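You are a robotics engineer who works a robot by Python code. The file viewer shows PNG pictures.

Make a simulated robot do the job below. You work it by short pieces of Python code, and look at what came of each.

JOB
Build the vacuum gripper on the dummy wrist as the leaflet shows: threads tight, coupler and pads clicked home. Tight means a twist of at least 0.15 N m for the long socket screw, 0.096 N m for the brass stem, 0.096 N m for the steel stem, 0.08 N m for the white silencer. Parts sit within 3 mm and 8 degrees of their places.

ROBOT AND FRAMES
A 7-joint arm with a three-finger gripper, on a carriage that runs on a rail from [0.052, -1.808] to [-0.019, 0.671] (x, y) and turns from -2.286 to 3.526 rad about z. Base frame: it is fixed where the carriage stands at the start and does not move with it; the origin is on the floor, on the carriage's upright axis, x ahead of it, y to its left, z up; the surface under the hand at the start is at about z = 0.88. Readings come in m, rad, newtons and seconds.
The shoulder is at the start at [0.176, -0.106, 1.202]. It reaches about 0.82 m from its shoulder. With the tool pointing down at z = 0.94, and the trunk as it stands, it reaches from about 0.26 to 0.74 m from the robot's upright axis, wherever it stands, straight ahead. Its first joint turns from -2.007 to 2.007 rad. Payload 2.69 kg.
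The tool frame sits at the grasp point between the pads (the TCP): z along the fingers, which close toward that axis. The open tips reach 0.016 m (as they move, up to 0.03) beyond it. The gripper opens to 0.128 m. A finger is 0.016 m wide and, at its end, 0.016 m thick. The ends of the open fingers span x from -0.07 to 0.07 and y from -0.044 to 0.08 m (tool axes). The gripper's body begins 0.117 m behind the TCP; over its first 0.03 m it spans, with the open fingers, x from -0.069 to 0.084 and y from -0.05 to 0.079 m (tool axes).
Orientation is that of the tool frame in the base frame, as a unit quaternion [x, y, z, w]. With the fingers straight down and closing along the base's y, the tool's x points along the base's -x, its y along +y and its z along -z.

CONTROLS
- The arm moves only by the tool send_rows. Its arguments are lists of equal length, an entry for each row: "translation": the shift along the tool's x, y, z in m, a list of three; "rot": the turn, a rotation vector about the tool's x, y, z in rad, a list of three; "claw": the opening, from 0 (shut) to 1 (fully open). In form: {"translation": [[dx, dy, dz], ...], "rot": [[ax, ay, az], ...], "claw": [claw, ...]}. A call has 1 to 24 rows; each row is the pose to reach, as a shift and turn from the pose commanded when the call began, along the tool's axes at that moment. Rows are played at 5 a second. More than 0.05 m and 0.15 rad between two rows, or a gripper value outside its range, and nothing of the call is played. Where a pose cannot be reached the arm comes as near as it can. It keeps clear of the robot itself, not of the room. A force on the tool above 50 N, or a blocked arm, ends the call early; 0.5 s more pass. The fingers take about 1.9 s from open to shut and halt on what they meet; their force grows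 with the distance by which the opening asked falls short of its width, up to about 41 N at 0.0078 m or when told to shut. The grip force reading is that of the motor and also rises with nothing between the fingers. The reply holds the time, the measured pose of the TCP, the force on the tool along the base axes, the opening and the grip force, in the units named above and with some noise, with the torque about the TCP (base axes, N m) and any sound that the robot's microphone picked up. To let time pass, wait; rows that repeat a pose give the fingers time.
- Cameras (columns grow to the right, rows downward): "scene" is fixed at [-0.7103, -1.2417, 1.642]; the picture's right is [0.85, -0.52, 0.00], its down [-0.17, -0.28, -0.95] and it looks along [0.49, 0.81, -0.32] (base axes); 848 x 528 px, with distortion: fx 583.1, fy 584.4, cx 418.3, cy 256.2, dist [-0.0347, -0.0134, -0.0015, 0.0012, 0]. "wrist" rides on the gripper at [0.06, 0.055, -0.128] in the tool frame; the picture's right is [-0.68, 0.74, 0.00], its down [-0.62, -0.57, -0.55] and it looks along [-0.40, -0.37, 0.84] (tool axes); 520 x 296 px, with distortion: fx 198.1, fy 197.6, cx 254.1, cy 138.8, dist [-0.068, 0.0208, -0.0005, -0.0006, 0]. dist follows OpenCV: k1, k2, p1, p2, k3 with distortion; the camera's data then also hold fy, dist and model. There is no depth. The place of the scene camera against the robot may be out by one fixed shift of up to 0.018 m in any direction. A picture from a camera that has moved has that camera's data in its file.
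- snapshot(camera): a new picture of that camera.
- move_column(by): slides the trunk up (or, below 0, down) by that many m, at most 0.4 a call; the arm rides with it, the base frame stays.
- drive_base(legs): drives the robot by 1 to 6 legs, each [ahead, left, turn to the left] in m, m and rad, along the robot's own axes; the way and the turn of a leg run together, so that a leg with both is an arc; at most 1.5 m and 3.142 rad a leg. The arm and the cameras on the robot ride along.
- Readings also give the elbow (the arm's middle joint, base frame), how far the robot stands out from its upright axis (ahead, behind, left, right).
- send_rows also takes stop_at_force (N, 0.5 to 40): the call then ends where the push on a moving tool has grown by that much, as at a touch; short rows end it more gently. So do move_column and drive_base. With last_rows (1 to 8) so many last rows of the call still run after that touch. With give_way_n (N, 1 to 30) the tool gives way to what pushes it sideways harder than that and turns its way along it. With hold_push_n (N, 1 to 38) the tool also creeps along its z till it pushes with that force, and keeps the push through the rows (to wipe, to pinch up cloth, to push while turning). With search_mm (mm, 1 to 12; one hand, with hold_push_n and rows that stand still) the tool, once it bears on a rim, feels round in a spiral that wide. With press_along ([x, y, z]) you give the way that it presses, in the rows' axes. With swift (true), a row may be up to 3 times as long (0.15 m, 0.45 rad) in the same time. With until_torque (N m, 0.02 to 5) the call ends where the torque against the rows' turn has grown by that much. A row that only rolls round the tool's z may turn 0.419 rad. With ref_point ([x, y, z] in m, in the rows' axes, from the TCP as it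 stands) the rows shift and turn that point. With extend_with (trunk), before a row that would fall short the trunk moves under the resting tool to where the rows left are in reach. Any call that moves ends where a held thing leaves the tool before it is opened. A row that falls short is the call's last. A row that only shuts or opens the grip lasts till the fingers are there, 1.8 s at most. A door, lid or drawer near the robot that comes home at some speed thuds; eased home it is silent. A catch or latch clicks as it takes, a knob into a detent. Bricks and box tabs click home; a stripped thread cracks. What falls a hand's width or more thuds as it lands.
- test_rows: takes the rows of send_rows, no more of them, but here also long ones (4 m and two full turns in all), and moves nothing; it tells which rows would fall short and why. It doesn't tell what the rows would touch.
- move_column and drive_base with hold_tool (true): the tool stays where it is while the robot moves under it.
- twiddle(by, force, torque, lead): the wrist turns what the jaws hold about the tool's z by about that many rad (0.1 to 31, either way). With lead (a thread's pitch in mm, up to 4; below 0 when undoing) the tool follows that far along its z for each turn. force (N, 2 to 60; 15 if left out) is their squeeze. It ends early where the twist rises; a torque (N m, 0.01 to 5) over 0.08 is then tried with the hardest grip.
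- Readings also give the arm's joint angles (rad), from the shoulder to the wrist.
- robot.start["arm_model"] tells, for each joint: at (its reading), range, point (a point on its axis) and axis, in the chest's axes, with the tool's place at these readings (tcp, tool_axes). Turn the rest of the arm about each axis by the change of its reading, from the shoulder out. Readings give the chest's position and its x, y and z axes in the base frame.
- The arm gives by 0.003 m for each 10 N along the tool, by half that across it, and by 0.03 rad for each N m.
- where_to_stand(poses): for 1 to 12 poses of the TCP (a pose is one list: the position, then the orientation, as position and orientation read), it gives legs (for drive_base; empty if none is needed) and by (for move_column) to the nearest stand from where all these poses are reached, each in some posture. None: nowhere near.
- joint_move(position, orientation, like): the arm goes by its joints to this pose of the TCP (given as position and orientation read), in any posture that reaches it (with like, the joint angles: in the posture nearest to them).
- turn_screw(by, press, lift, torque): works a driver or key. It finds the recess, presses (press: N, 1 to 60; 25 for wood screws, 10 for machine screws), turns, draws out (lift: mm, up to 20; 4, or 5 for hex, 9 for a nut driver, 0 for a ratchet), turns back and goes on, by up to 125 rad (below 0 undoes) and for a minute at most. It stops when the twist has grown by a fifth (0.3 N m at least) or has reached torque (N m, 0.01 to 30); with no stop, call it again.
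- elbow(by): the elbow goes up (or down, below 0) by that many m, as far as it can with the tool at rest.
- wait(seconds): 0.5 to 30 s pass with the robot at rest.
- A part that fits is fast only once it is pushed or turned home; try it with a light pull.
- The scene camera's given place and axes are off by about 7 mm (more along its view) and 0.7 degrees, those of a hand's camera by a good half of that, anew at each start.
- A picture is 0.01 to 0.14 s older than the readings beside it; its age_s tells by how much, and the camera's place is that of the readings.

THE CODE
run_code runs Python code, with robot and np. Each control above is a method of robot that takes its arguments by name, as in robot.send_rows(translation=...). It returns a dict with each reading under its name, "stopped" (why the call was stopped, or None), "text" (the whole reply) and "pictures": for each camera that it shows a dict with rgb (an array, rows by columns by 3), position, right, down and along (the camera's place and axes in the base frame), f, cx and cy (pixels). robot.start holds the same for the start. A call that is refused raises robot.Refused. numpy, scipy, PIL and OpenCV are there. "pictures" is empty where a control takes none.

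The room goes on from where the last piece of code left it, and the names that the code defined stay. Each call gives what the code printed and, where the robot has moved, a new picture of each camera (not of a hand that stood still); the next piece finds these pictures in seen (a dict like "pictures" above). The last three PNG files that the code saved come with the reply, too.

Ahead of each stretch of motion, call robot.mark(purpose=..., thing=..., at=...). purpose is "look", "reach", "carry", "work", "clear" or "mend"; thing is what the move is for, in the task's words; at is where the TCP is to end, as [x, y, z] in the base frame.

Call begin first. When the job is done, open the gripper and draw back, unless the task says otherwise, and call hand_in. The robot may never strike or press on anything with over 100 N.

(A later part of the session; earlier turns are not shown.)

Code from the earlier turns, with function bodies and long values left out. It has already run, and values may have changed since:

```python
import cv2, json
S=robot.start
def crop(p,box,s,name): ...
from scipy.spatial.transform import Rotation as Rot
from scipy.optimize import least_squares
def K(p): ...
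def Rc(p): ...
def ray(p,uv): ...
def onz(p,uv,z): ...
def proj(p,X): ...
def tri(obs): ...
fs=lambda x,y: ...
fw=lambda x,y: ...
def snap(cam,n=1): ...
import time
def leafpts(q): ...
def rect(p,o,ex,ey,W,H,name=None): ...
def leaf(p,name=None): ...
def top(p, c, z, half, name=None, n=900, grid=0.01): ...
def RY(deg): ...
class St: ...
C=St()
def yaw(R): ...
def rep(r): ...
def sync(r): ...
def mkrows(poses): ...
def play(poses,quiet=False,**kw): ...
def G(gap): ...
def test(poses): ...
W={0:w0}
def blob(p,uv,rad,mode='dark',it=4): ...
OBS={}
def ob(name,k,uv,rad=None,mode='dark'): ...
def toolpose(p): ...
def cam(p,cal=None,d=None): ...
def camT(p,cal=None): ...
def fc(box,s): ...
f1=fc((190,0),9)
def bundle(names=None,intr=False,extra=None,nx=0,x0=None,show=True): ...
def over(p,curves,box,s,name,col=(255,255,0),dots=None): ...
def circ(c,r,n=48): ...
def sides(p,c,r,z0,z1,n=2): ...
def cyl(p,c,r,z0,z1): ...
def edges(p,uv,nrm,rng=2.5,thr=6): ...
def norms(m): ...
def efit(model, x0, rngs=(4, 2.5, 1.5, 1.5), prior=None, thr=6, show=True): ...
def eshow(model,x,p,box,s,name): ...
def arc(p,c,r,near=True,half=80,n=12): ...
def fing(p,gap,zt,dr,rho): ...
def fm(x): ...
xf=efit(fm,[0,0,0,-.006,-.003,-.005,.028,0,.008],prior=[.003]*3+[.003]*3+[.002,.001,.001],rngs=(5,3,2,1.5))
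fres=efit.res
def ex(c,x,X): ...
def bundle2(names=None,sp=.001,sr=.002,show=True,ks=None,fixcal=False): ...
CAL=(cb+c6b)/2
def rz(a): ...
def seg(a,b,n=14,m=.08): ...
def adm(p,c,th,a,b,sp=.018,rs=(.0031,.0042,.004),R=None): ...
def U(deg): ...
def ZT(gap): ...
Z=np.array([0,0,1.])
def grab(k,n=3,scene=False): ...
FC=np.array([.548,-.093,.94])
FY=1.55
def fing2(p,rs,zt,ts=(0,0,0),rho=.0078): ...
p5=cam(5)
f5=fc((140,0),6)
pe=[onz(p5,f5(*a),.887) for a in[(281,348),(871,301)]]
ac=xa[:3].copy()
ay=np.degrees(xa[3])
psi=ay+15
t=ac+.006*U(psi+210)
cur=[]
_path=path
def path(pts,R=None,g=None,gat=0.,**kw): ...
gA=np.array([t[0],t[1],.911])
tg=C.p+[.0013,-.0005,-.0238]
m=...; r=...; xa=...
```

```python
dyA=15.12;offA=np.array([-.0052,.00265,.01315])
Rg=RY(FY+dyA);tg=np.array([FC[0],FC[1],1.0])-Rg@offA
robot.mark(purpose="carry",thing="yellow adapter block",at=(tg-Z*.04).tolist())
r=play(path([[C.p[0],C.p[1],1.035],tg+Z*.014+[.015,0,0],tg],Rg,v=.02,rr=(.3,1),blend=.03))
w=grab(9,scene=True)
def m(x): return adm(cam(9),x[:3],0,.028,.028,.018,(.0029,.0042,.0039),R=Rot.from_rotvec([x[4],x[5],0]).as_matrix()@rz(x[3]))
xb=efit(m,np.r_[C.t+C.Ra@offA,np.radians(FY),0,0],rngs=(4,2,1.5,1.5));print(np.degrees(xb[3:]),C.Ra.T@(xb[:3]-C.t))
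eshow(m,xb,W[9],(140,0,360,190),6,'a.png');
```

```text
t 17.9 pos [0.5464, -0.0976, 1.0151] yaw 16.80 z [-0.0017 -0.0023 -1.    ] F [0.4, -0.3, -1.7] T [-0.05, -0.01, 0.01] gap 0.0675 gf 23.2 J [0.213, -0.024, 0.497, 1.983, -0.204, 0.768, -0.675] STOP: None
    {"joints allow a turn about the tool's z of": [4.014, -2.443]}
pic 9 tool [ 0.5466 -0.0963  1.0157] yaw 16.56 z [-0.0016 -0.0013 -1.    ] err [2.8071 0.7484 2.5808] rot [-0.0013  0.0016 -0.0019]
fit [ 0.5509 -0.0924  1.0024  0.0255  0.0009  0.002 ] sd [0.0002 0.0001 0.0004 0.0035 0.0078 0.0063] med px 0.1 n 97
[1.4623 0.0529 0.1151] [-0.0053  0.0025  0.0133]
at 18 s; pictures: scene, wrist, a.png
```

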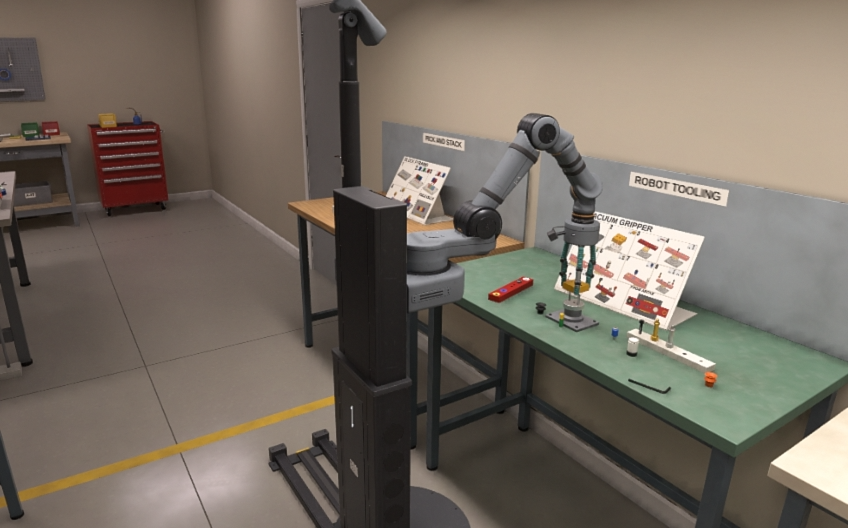

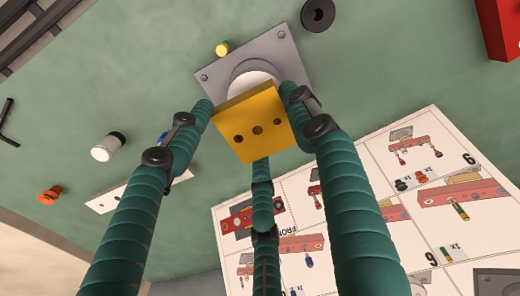

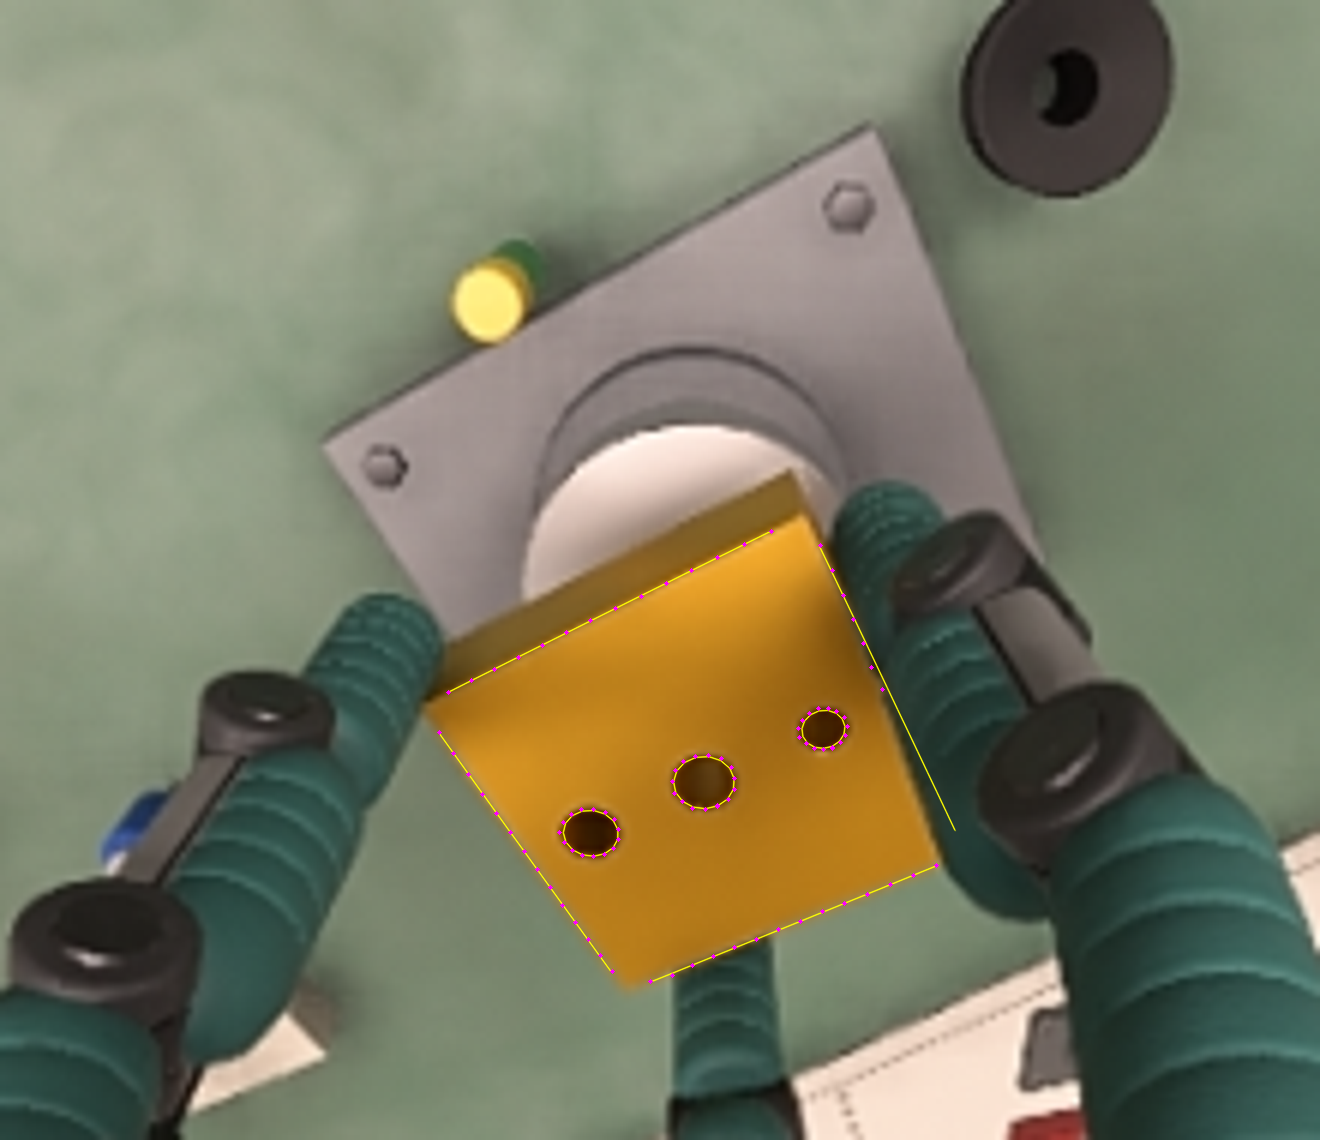

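```python
def occl(p,yellow=True,red=True):
    key='occ%d%d'%(yellow,red)
    hsv=cv2.cvtColor(p['rgb'],cv2.COLOR_RGB2HSV).astype(int);h,s,v=hsv[...,0],hsv[...,1],hsv[...,2]
    m=(h>70)&(h<100)&(s>70)
    if yellow:m|=(h>10)&(h<35)&(s>130)
    if red:m|=((h<8)|(h>172))&(s>130)
    return cv2.dilate(m.astype(np.uint8),np.ones((7,7),np.uint8))>0
def vis(p,c,M):
    m=proj(p,c);u=np.round(m[:,0]).astype(int);v=np.round(m[:,1]).astype(int)
    ok=(u>3)&(v>3)&(u<516)&(v<292)&(((c-p['position'])@p['along'])>0.02);ok[ok]&=~M[v[ok],u[ok]];return ok
def fixt(q):
    x,y,z,th,rf,a,b,dz=q;c=np.array([x,y,z]);cs=[np.array(v) for v in[(-a,-b,-dz),(-a,b,-dz),(a,b,-dz),(a,-b,-dz)]]
    return [circ(c,rf,60),circ(c,.0039,16)]+[c+seg(cs[i],cs[(i+1)%4],20,.03)@rz(th).T for i in range(4)]
FQ=np.array([.548,-.093,.94,np.radians(1.55),.0312,.049,.064,.054])
DD={k:np.zeros(6) for k in W}
def fedges(k,cal,d,q,rg,mod=fixt,**kw):
    p=cam(k,cal,d);M=occl(p,**kw);E=[]
    for c in mod(q):
        m=proj(p,c);n=norms(m);e,ok=edges(p,m,n,rg);E.append((e,n,ok&vis(p,c,M)))
    return [np.concatenate(z) for z in zip(*E)]
f9=fc((140,0),6);f6=fc((160,40),6)
ob('cart',9,f9(489,302));ob('bNR',9,f9(385,467));ob('bNL',9,f9(849,206));ob('bNL',1,f1(792,212));ob('bNR',1,f1(156,167))
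ob('bFL',6,f6(766,101));ob('bFL',7,f6(808,121));ob('bFL',8,f6(790,116));ob('bFL',4,f6(784,48));ob('bFL',3,f6(757,32))
for k in(6,7,8):
    ob('fc',k,proj(cam(k),FC)[0],13)
for k in(3,4,6,7,8): ob('bFR',k,proj(cam(k),[.5887,-.146,.888])[0],8)
for k in(3,):
    for n,s in(('a1',1),('a2',0),('a3',-1)): ob(n,k,proj(cam(k),np.array([.6332,-.0668,.899])+rz(.3058)@[0,s*.018,0])[0],6.5)
def joint(ks,show=True,intr=False):
    global CAL,FQ
    O={n:{k:v for k,v in OBS[n].items() if k in ks} for n in OBS};names=[n for n in O if len(O[n])>1]
    X0=np.array([tri([(cam(k),v) for k,v in O[n].items()])[0] for n in names])
    idx={k:[i for i,n in enumerate(names) if k in O[n]] for k in ks};uv={k:np.array([O[names[i]][k] for i in idx[k]]).reshape(-1,2) for k in ks}
    m=17+6*len(ks);x=np.r_[CAL,xf[6:],FQ,np.concatenate([DD.get(k,np.zeros(6)) for k in ks]),X0.ravel()]
    for rg in(3,1.5):
        E={k:fedges(k,x[:6],x[17+6*j:23+6*j],x[9:17],rg) for j,k in enumerate(ks)};cache={}
        def res(x):
            X=x[m:].reshape(-1,3);D=x[17:m].reshape(-1,6);o=[x[:6]/np.array([.003]*3+[.006]*3),(D/np.array([.0008]*3+[.002]*3)).ravel()]
            key=x[:9].tobytes()
            if key not in cache: cache[key]=fres(x[:9])[:-9]*.7
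            o.append(cache[key])
            for j,k in enumerate(ks):
                key=(k,x[:6].tobytes(),x[9:17].tobytes(),D[j].tobytes())
                if key not in cache:
                    p=cam(k,x[:6],D[j]);e,n,ok=E[k];cache[key]=(p,((proj(p,np.concatenate(fixt(x[9:17])))-e)*n).sum(1)[ok]/.45)
                p,v=cache[key];o.append(v)
                if idx[k]:o.append((proj(p,X[idx[k]])-uv[k]).ravel()/.25)
            return np.concatenate(o)
        f=least_squares(res,x,x_scale='jac',loss='cauchy',f_scale=2,max_nfev=25);x=f.x
    sd=np.sqrt(np.diag(np.linalg.inv(f.jac.T@f.jac)));print('cal',x[:9],sd[:9],'\nfix',x[9:17],sd[9:17],np.median(abs(f.fun)))
    CAL=x[:6];FQ=x[9:17]
    for j,k in enumerate(ks):DD[k]=x[17+6*j:23+6*j];print(k,DD[k]*1000)
    X=dict(zip(names,x[m:].reshape(-1,3)))
    if show:
        for i,n in enumerate(names): print(n,X[n],{k:np.round(proj(cam(k,CAL,DD[k]),X[n])[0]-v,1).tolist() for k,v in O[n].items()})
    return X
t=time.time();X=joint(list(range(10)));print(time.time()-t)
p=cam(9,None,DD[9])
def m(x): return adm(p,x[:3],x[3],.028,.028,.018,(.0029,.0042,.0039))
xb=efit(m,xb[:4],rngs=(2,1.5,1.5));print(np.degrees(xb[3:]),p['Rt'].T@(xb[:3]-p['t']),'off',xb[:3]-FQ[:3])
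over(p,fixt(FQ),(140,0,360,190),6,'a.png');
```

```text
cal [-0.0019  0.0028  0.0008  0.0026  0.0012 -0.003   0.0277 -0.0002  0.0077] [0.0002 0.0002 0.0004 0.0011 0.001  0.0005 0.0002 0.0002 0.    ] 
fix [ 0.5488 -0.0933  0.9388  0.0269  0.0311  0.049   0.0641  0.053 ] [0.0004 0.0003 0.0007 0.0012 0.0001 0.0001 0.0002 0.0003] 0.2689261877538741
0 [ 0.1383  0.5615 -0.2137 -0.9208  0.1921 -0.4981]
1 [-0.2439  0.3562 -0.0515  0.108   0.9958  1.3616]
2 [ 0.3884  0.1892  0.5316 -2.0834 -1.1276  0.5165]
3 [-0.4855 -0.1732 -1.017  -0.1555 -0.0533 -0.8199]
4 [-0.2619 -0.537   0.2047  1.3158 -0.8217 -0.9206]
5 [ 0.6628 -0.8062  0.0267 -0.1037 -1.328   1.1293]
6 [-0.4613 -0.3406  0.5837  0.5443  0.5095 -0.7303]
7 [ 0.1474  1.3807  0.074  -0.702  -0.5319 -0.2107]
8 [ 0.2093  0.4914  0.4739  0.9326 -1.0865  0.3646]
9 [-0.0578 -0.8078 -1.0955 -0.4347 -1.643   0.3303]
fc [ 0.5489 -0.0932  0.9391] {0: [-0.2, 0.0], 1: [0.1, -0.1], 2: [0.2, 0.0], 5: [0.2, 0.1], 6: [-0.0, 0.1], 7: [-0.1, -0.2], 8: [-0.0, 0.1]}
bNR [ 0.5112 -0.1485  0.8884] {0: [-0.0, -0.1], 1: [0.1, 0.2], 9: [-0.2, -0.0]}
bFR [ 0.5902 -0.1462  0.8873] {0: [-0.1, 0.3], 1: [0.1, 0.1], 2: [0.1, 0.0], 5: [0.0, -0.0], 3: [-0.1, -0.0], 4: [-0.5, -0.3], 6: [0.0, -0.1], 7: [0.3, 0.1], 8: [0.2, 0.2]}
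a1 [ 0.6277 -0.0499  0.8973] {0: [-0.0, 0.0], 1: [0.0, 0.0], 2: [-0.0, 0.1], 3: [0.0, -0.1]}
a2 [ 0.6329 -0.067   0.8977] {0: [0.0, -0.0], 1: [-0.1, -0.1], 2: [0.0, -0.0], 3: [0.0, 0.1]}
a3 [ 0.6385 -0.0842  0.8974] {0: [0.0, 0.1], 1: [-0.0, -0.0], 2: [0.0, 0.0], 3: [0.0, -0.0]}
r1 [ 0.6305 -0.4781  0.8942] {0: [0.0, 0.0], 1: [0.0, -0.0]}
r2 [ 0.6288 -0.4297  0.8945] {0: [-0.0, -0.0], 1: [-0.0, 0.0]}
bNL [ 0.5077 -0.0404  0.891 ] {1: [0.1, 0.0], 9: [-0.0, 0.0]}
bFL [ 0.5864 -0.038   0.8882] {1: [-0.0, -0.1], 2: [0.1, -0.2], 5: [0.2, -0.2], 6: [0.0, 0.1], 7: [-0.0, 0.1], 8: [-0.2, 0.1], 4: [0.1, 0.1], 3: [-0.1, -0.1]}
h1 [0.5246 0.1828 0.8967] {2: [-0.0, -0.0], 1: [0.0, 0.0]}
h2 [0.5419 0.1891 0.896 ] {2: [-0.0, -0.0], 1: [0.0, 0.0]}
dR [ 0.5493 -0.1115  0.9689] {2: [0.1, -0.1], 1: [-0.0, 0.1], 5: [-0.1, 0.1]}
dL [ 0.5483 -0.075   0.9701] {2: [0.1, -0.1], 1: [0.1, 0.1], 5: [-0.2, 0.1]}
blue [ 0.5609 -0.2475  0.9143] {1: [0.0, -0.1], 2: [-0.0, 0.1]}
cart [ 0.4907 -0.1051  0.9177] {1: [0.0, 0.0], 0: [-0.0, -0.2], 9: [-0.0, 0.1]}
sil [ 0.5307 -0.3366  0.9208] {1: [-0.0, 0.0], 0: [-0.0, -0.1]}
ac1 [ 0.6155 -0.1022  0.8966] {1: [0.0, 0.1], 2: [-0.0, -0.1]}
ac2 [ 0.5973 -0.0483  0.8988] {1: [0.0, 0.1], 2: [-0.0, -0.1]}
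ac3 [ 0.6523 -0.0312  0.8956] {1: [-0.1, 0.2], 2: [-0.0, -0.1], 0: [0.0, -0.1]}
ac4 [ 0.6682 -0.0853  0.8977] {1: [0.1, 0.0], 2: [-0.1, -0.0]}
pFR [ 0.5985 -0.1551  0.8892] {1: [0.1, -0.3], 2: [-0.0, 0.2]}
pFL [ 0.5965 -0.0269  0.8833] {1: [-0.0, -0.0], 2: [0.0, 0.0]}
rk1 [ 0.6038 -0.257   0.8945] {1: [0.1, -0.3], 2: [-0.1, 0.4], 0: [-0.1, -0.2]}
rk2 [ 0.6444 -0.256   0.8934] {1: [0.2, 0.0], 2: [-0.1, -0.1], 0: [0.0, 0.2]}
rk3 [ 0.652  -0.5067  0.8935] {0: [-0.0, -0.1], 1: [-0.0, 0.1]}
rk4 [ 0.612  -0.5069  0.8937] {0: [0.0, 0.1], 1: [0.0, -0.0]}
lBR [ 0.7407 -0.2884  0.8841] {0: [0.1, 0.2], 1: [0.0, 0.1], 2: [-0.0, -0.2]}
lBL [0.6876 0.1305 0.8809] {1: [0.1, -0.1], 2: [-0.0, 0.1]}
3.6012375354766846
fit [ 0.5508 -0.0931  1.0014  0.0265] sd [0.0001 0.0001 0.0002 0.0026] med px 0.1 n 97
[1.5184] [-0.0052  0.0026  0.0132] off [0.0019 0.0002 0.0625]
at 18 s; pictures: a.png
```

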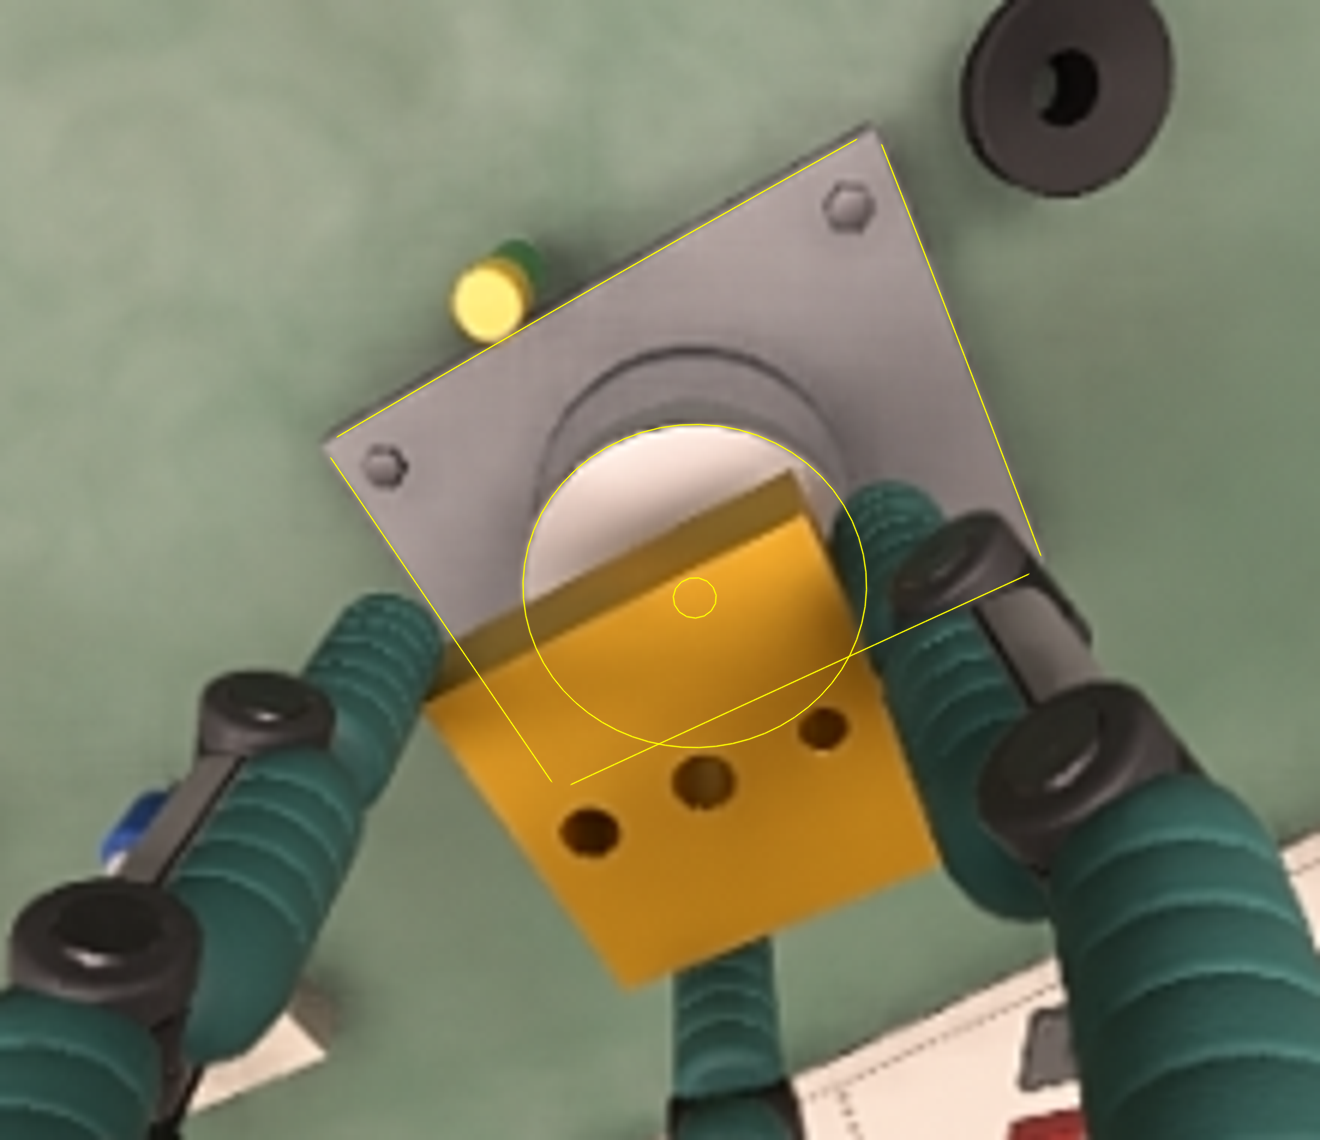

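```python
LM=[lambda q:fixt(q)]
def loc(k,mod=None,sp=.0008,sr=.0015,show=True,**kw):
    mod=mod or fixt;d=np.zeros(6);P=np.concatenate(mod(FQ))
    for rg in(3,1.5,1.2):
        e,n,ok=fedges(k,CAL,d,FQ,rg,mod,**kw)
        f=least_squares(lambda d:np.r_[((proj(cam(k,CAL,d),P)-e)*n).sum(1)[ok]/.45,d/np.array([sp]*3+[sr]*3)],d,x_scale=.001,loss='cauchy',f_scale=2);d=f.x
    DD[k]=d;p=cam(k,CAL,d);C.t=p['t'];C.Ra=p['Rt']
    if show:print('loc',k,d*1000,'n',ok.sum(),'tool',C.t,'err',(C.t-C.p)*1000)
    return p
def adpose(k):
    p=loc(k)
    def m(x): return adm(p,x[:3],x[3],.028,.028,.018,(.0029,.0042,.0039))
    x=efit(m,np.r_[C.t+C.Ra@offA,np.radians(FY)],rngs=(2.5,1.5,1.5),show=False);print('yaw',np.degrees(x[3]),'inhand',p['Rt'].T@(x[:3]-p['t']),'off',x[:3]-FQ[:3]);return x
tg=C.p+[-.001,0,-.008]
r=play(path(tg,v=.005)+[(tg,C.R,C.g)])
w=grab(10);xb=adpose(10)
```

```text
t 18.5 pos [0.543, -0.0979, 1.0071] yaw 16.79 z [-0.0014 -0.0043 -1.    ] F [0.2, -0.1, -1.1] T [-0.01, 0.0, 0.04] gap 0.0675 gf 24.3 J [0.215, -0.023, 0.511, 2.004, -0.194, 0.728, -0.667] STOP: None
    {"joints allow a turn about the tool's z of": [4.014, -2.443]}
pic 10 tool [ 0.544  -0.0986  1.0075] yaw 16.60 z [-0.0003 -0.0046 -1.    ] err [ 1.1977 -1.5297  2.3959] rot [-0.0046  0.0003 -0.0012]
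loc 10 [-0.2857  0.8561 -0.8294  0.6506 -0.8933 -0.1333] n 57 tool [ 0.5437 -0.0977  1.0067] err [ 0.912  -0.6736  1.5666]
yaw 1.5425914195534733 inhand [-0.0052  0.0026  0.0132] off [-0.0009 -0.0005  0.0546]
at 19 s; pictures: scene, wrist
```

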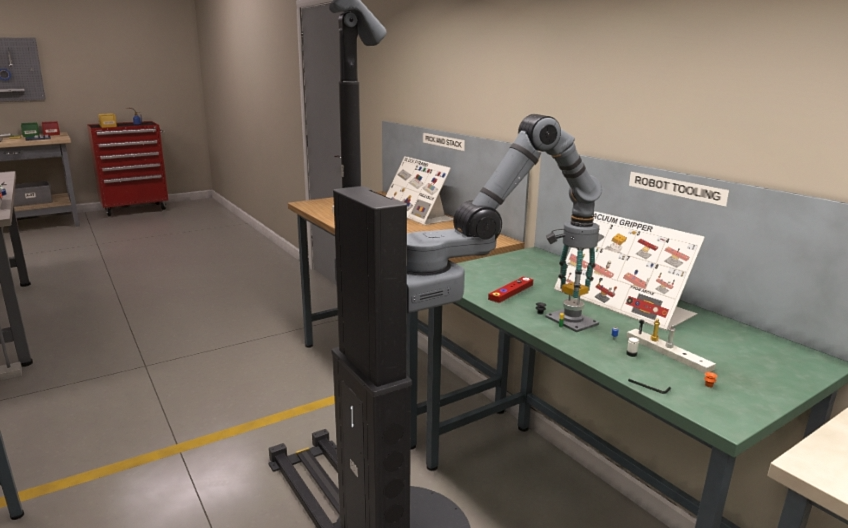

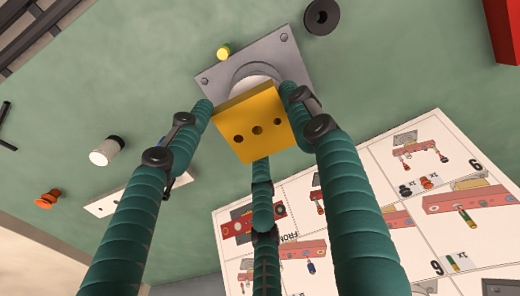

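```python
p0=C.p+[.0009,.0005,0]
P=[(p0-Z*d,C.R,C.g) for d in[.001,.003,.005,.007,.009,.012,.016,.021,.026,.030,.033,.035,.0365,.038]]
r=play(P,stop_at_force=4)
w=grab(11);xb=adpose(11);crop(w,(160,40,360,200),5,'a.png')
```

```text
t 20.2 pos [0.5437, -0.0984, 0.9992] yaw 16.80 z [-0.0017 -0.0023 -1.    ] F [0.9, 1.1, -2.2] T [0.0, 0.02, -0.01] gap 0.0675 gf 23.5 J [0.213, -0.021, 0.532, 2.011, -0.183, 0.695, -0.66] STOP: stopped in row 6: the force on the tool changed by as much as was asked; the commanded pose now lies on the row's line, as far along as the tool got
    {"joints allow a turn about the tool's z of": [4.014, -2.443], 'stopped in row 6': "the force on the tool changed by as much as was asked; the commanded pose now lies on the row's line, as far along as the tool got"}
pic 11 tool [ 0.545  -0.0976  0.9994] yaw 16.63 z [ 0.0006 -0.0036 -1.    ] err [1.3137 0.8166 0.1748] rot [-0.0013 -0.0023 -0.0028]
loc 11 [-0.8743  0.1684 -1.0037  0.5646 -0.5164 -0.3718] n 53 tool [ 0.5441 -0.0974  0.9984] err [ 0.4394  0.985  -0.8289]
yaw 1.5168023876179901 inhand [-0.0051  0.0026  0.0132] off [-0.0005 -0.0002  0.0463]
at 20 s; pictures: scene, wrist, a.png
```

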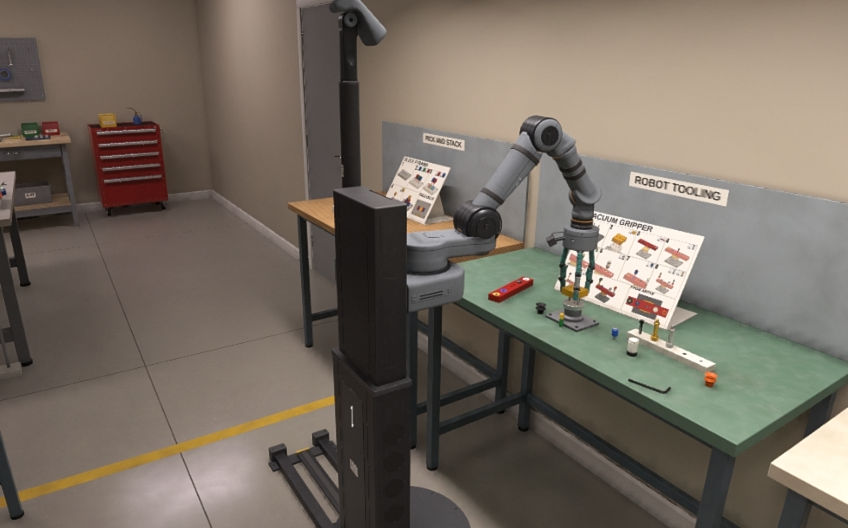

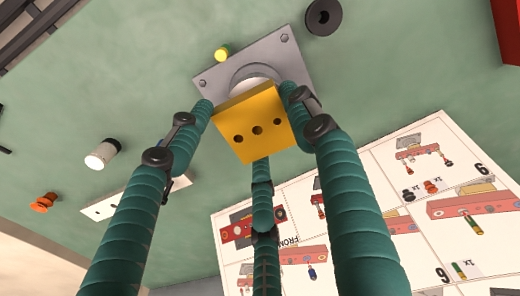

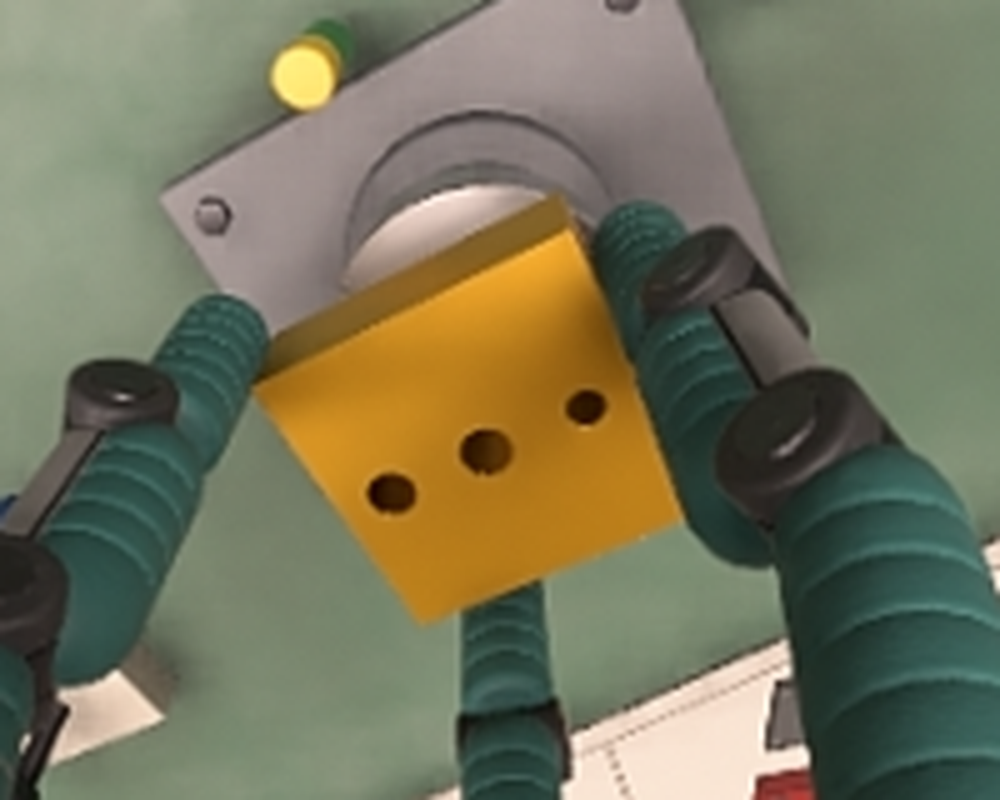

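```python
C.R=Rg;C.p=np.array([p0[0],p0[1],.9988])
def play(poses,quiet=False,**kw):
    for i in range(0,len(poses),24):
        ch=poses[i:i+24]; st=[(C.p,C.R)]+[(np.array(p,float),R) for p,R,g in ch]
        r=robot.send_rows(**mkrows(ch),**kw); C.last=r
        C.g=ch[-1][2]
        if r['stopped'] and "row's line" in r['stopped']:
            m=np.array(r['position']);best=None
            for (a,Ra),(b,Rb) in zip(st[:-1],st[1:]):
                d=b-a;u=np.clip((m-a)@d/(d@d+1e-12),0,1);q=a+u*d;e=np.linalg.norm(q-m)
                if best is None or e<best[0]:best=(e,q,Ra@Rot.from_rotvec(u*Rot.from_matrix(Ra.T@Rb).as_rotvec()).as_matrix())
            C.p,C.R=best[1:];break
        if r['stopped'] or any(k in kw for k in('hold_push_n','give_way_n')):
            sync(r); break
        C.p=np.array(ch[-1][0],float);C.R=ch[-1][1]
    if not quiet: rep(r)
    return r
def rep(r):
    R=Rot.from_quat(r['orientation']).as_matrix()
    print('t',r['time_s'],'pos',r['position'],'yaw %.2f'%yaw(R),'z',R[:,2],'F',r['force'],'T',r['wrist_torque'],'gap',r['finger_gap'],'gf',r['grasp_force'],'J',r['joint angles'],'STOP:',r['stopped'])
    ex={k:v for k,v in r.items() if k not in S and k!='pictures' and not k.startswith('stopped') and not k.startswith('joints allow')}
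    if ex: print('   ',ex)
p0=C.p+[.0004,.0003,0]
P=[(p0-Z*d,C.R,C.g) for d in[.002,.006,.011,.016,.020,.023,.025,.0265,.028,.029]]
r=play(P+P[-1:]*2,stop_at_force=8)
w=grab(12);xb=adpose(12);crop(w,(160,40,360,200),5,'a.png')
```

```text
t 22.8 pos [0.5441, -0.0981, 0.9729] yaw 16.80 z [ 0.0003 -0.002  -1.    ] F [0.4, 0.2, 0.7] T [0.02, -0.04, 0.03] gap 0.0675 gf 23.6 J [0.209, -0.016, 0.602, 2.025, -0.159, 0.597, -0.632] STOP: stopped in row 11: the force on the tool changed by as much as was asked; the commanded pose now lies on the row's line, as far along as the tool got
pic 12 tool [ 0.5444 -0.0984  0.9733] yaw 16.55 z [-0.0004 -0.0037 -1.    ] err [ 0.357  -2.1674  0.405 ] rot [-0.0037  0.0004 -0.002 ]
loc 12 [ 0.3839  1.0041 -0.7557  0.2463 -0.6267 -0.2351] n 40 tool [ 0.5448 -0.0974  0.9725] err [ 0.741  -1.1633 -0.3507]
yaw 1.3765450755752071 inhand [-0.0052  0.0025  0.0133] off [ 0.0002 -0.0002  0.0204]
at 23 s; pictures: scene, wrist, a.png
```

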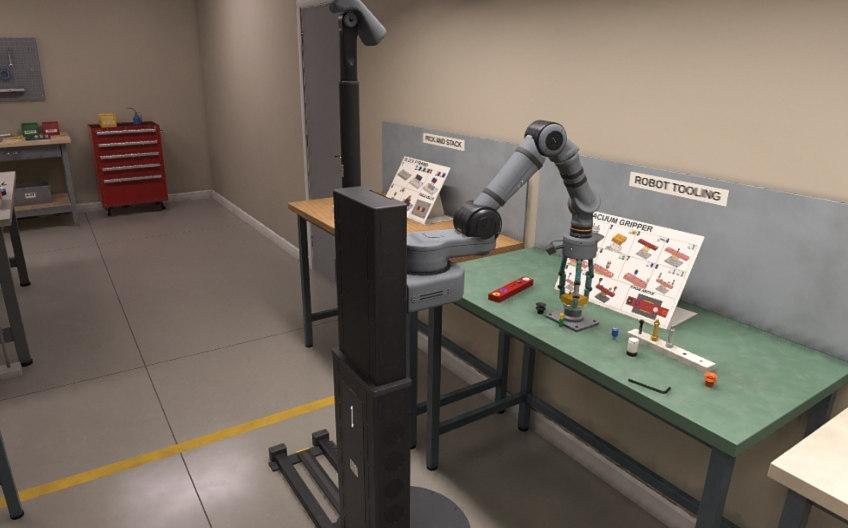

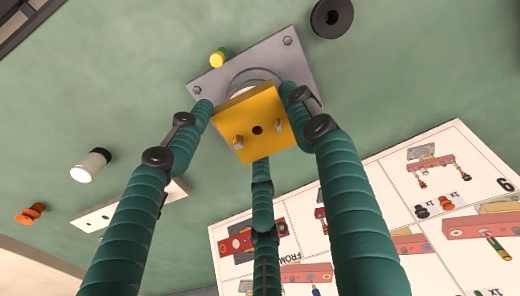

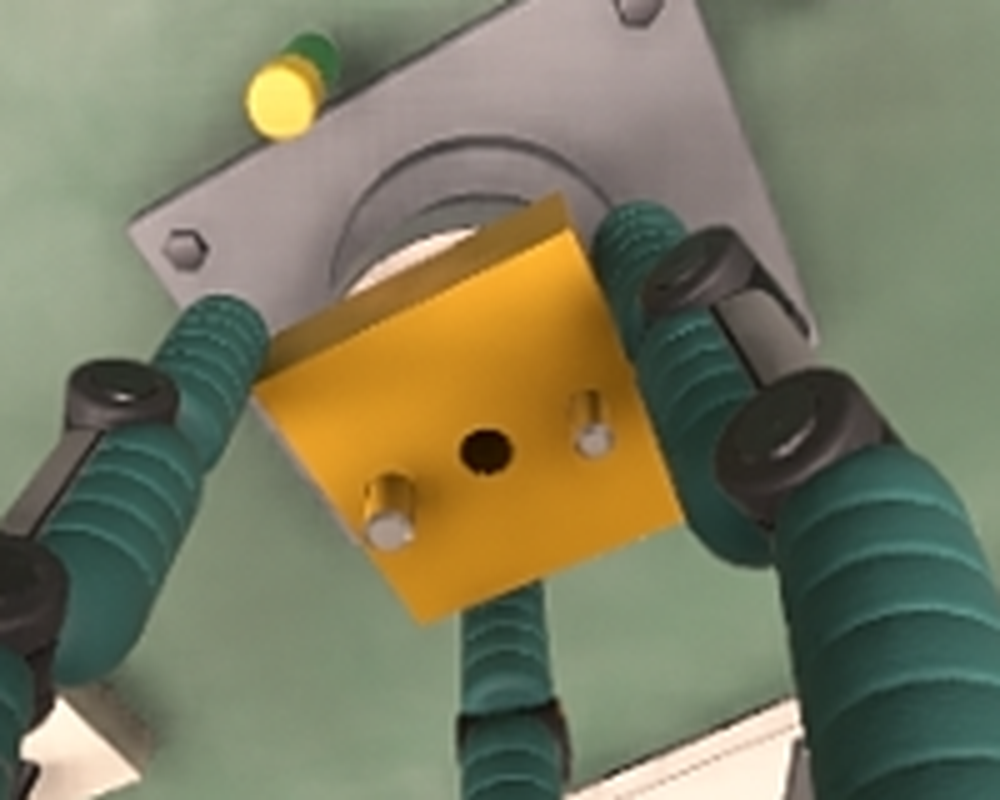

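```python
robot.mark(purpose="clear",thing="yellow adapter block",at=(C.p+Z*.05).tolist())
r=play([(C.p,C.R,G(.08))])
tg=np.array([.542,.189,.985])-.0093*U(110)
robot.mark(purpose="reach",thing="red bar",at=[tg[0],tg[1],.911])
r=play(path([C.p+Z*.06,tg+Z*.035,tg],RY(20),v=.04,blend=.03))
w=grab(13,scene=True);crop(w,(0,0,520,296),3,'a.png')
```

```text
t 23.4 pos [0.5441, -0.0981, 0.9728] yaw 16.80 z [ 0.0006 -0.004  -1.    ] F [-0.1, -0.7, 0.4] T [-0.04, -0.01, 0.0] gap 0.0802 gf 0.1 J [0.209, -0.016, 0.602, 2.026, -0.157, 0.595, -0.632] STOP: None
    {'mean force': [0.05, 0.15, -0.18]}
t 26.2 pos [0.5449, 0.1791, 0.984] yaw 19.81 z [ 0.0007 -0.0039 -1.    ] F [0.4, 0.4, -0.5] T [-0.01, 0.0, 0.02] gap 0.0802 gf 0.0 J [-0.241, -0.164, 0.634, 1.892, -0.195, 0.717, -0.119] STOP: None
pic 13 tool [0.5454 0.1784 0.9818] yaw 19.83 z [ 0.0003 -0.0046 -1.    ] err [ 0.2581 -1.827  -3.2332] rot [-0.0046 -0.0003 -0.0029]
at 26 s; pictures: scene, wrist, a.png
```

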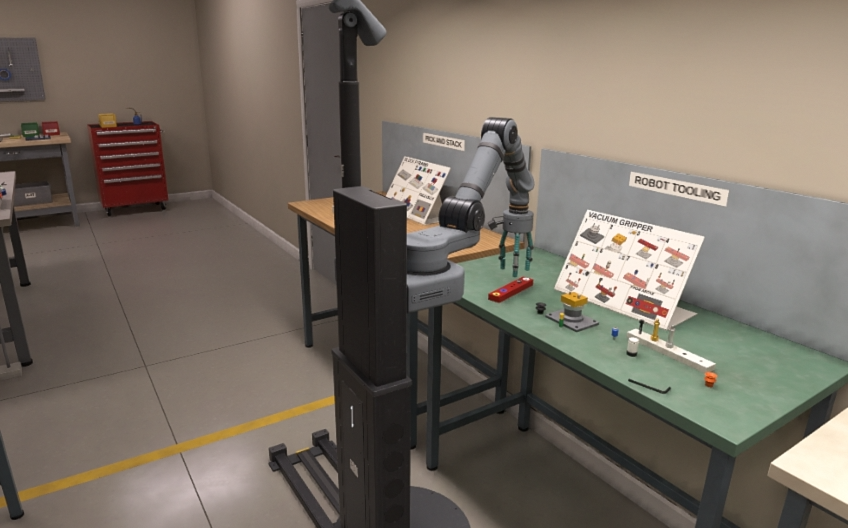

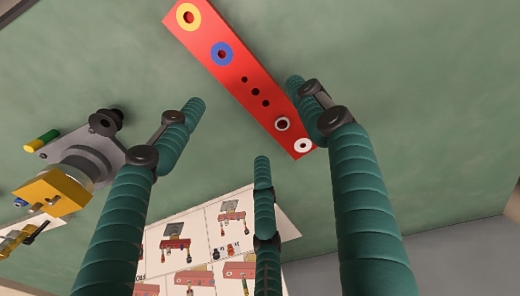

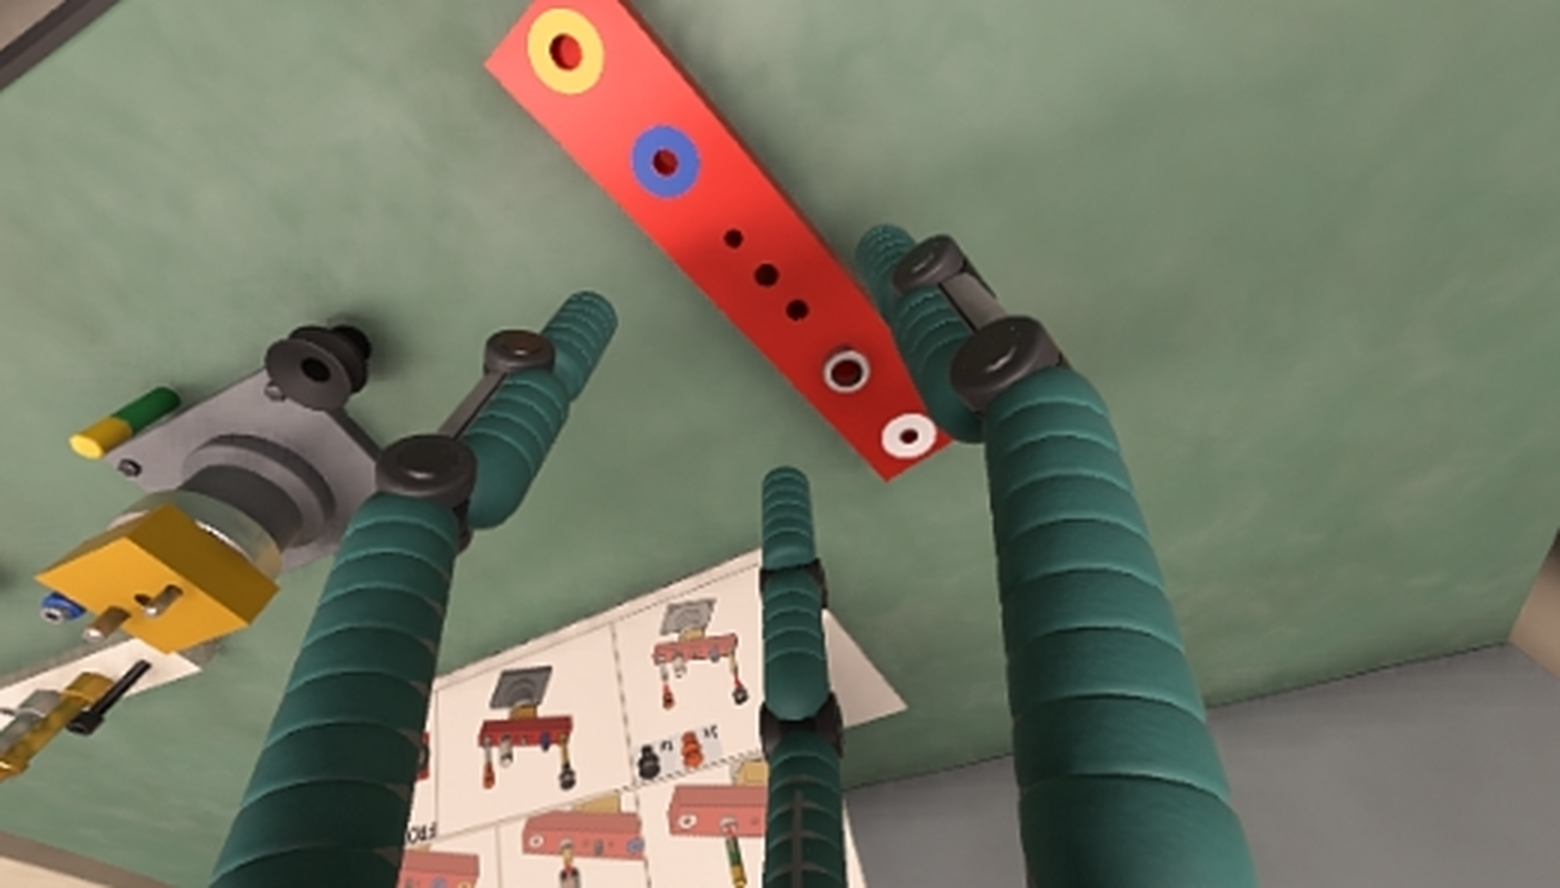

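```python
for n,a,ra in [('h1',(733,238),4.5),('h2',(766,275),5.5),('h3',(797,309),5),('hW',(908,436),4.3)]: ob(n,13,fw(*a),ra)
ob('hB',13,fw(665,161));ob('hB',1,fw(1243,90));ob('hY',13,fw(566,51));ob('hS',13,fw(846,371));ob('hS',2,fw(1410,283))
ob('cart',13,fw(86,447));ob('bNR',13,fw(130,467));ob('blue',13,fw(54,614));ob('rk2',13,fw(200,671))
DD[13]=np.zeros(6)
X=joint(list(range(14)),show=False)
for n in['h1','h2','h3','hW','hB','hS','cart','blue']: print(n,X[n],{k:np.round(proj(cam(k,CAL,DD[k]),X[n])[0]-v,1).tolist() for k,v in OBS[n].items()})
def cm(k): return cam(k,None,DD.get(k))
p=cm(13);zb=X['h2'][2]
for n in['hY','hB','h1','h2','h3','hS','hW']:
    q=onz(p,OBS[n][13],X[n][2] if n=='hS' else zb)-X['h2'];print(n,q@U(20),q@U(110))
for a in[(484,64),(888,482),(618,2)]:
    q=onz(p,fw(*a),zb)-X['h2'];print(q@U(20),q@U(110))
crop(W[13],(150,0,330,170),7,'a.png');crop(W[13],(0,90,140,270),7,'b.png')
```

```text
cal [-0.0018  0.0028  0.0008  0.0029  0.0007 -0.0031  0.0277 -0.0002  0.0077] [0.0002 0.0002 0.0004 0.001  0.0009 0.0005 0.0002 0.0002 0.    ] 
fix [ 0.5488 -0.0935  0.9394  0.0271  0.031   0.0489  0.0641  0.0531] [0.0003 0.0003 0.0006 0.001  0.0001 0.0001 0.0001 0.0002] 0.2564830942738683
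0 [ 0.3749  0.5677 -0.2129 -1.3268  0.311  -0.4997]
1 [-0.1749  0.2957 -0.1301 -1.4115  1.0202  0.8218]
2 [ 0.3877 -0.1321  0.8144 -1.4034 -1.0206  0.7559]
3 [-0.5238 -0.4287 -0.7325 -0.1381 -0.226  -0.7511]
4 [-0.2991 -0.7736  0.5102  1.3774 -0.9317 -0.6925]
5 [ 0.6198 -1.0831  0.1865 -0.2536 -1.5038  1.1845]
6 [-0.4806 -0.5954  0.8833  0.4246  0.5824 -0.5371]
7 [ 0.1359  1.1229  0.3995 -0.7593 -0.403  -0.2073]
8 [ 0.1989  0.2376  0.8111  0.9424 -1.1868  0.5183]
9 [ 0.0566 -1.1277 -0.9588 -0.2978 -0.9185  0.6456]
10 [-0.2789  0.5006 -0.5537  0.976  -0.866  -0.1239]
11 [-0.8261 -0.141  -0.7096  0.6485 -0.2335 -0.587 ]
12 [ 0.3479  0.7314 -0.4804  0.3687 -1.0533  0.2099]
13 [ 0.3325  0.5351  0.1879 -0.7638  0.5086  0.6792]
h1 [0.5245 0.1795 0.9001] {2: [0.0, -0.0], 1: [-0.1, 0.1], 13: [-0.0, -0.1]}
h2 [0.5415 0.1851 0.9   ] {2: [0.1, -0.0], 1: [-0.2, 0.0], 13: [0.0, -0.0]}
h3 [0.5587 0.1904 0.9   ] {2: [-0.0, -0.1], 13: [0.0, 0.1]}
hW [0.6319 0.214  0.9002] {2: [-0.0, -0.1], 13: [0.0, 0.1]}
hB [0.4921 0.1694 0.9003] {13: [0.0, 0.0], 1: [0.0, -0.1]}
hS [0.5866 0.1996 0.9072] {13: [-0.1, -0.1], 2: [0.0, 0.2]}
cart [ 0.4908 -0.1054  0.9186] {1: [-0.0, 0.1], 0: [0.1, -0.1], 9: [-0.0, 0.2], 13: [-0.1, -0.3]}
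blue [ 0.5613 -0.2496  0.9119] {1: [-0.3, -0.2], 2: [0.2, 0.1], 13: [-0.1, 0.0]}
hY -0.09452869097180988 0.0038684121931517857
hB -0.05188162912149725 0.0021523125296676457
h1 -0.017826636728801627 0.0005239142361047098
h2 -2.6410698826865935e-05 -3.421229347856602e-05
h3 0.017817558120577462 -0.0008061657421527234
hS 0.04754817099362326 -0.0018329736154466538
hW 0.09484278922284273 -0.0037261101987678402
-0.11016655427096558 -0.017459668197726853
0.10972227230543206 -0.025618285809118815
-0.0917796898952501 0.025215599873700294
at 26 s; pictures: a.png, b.png
```

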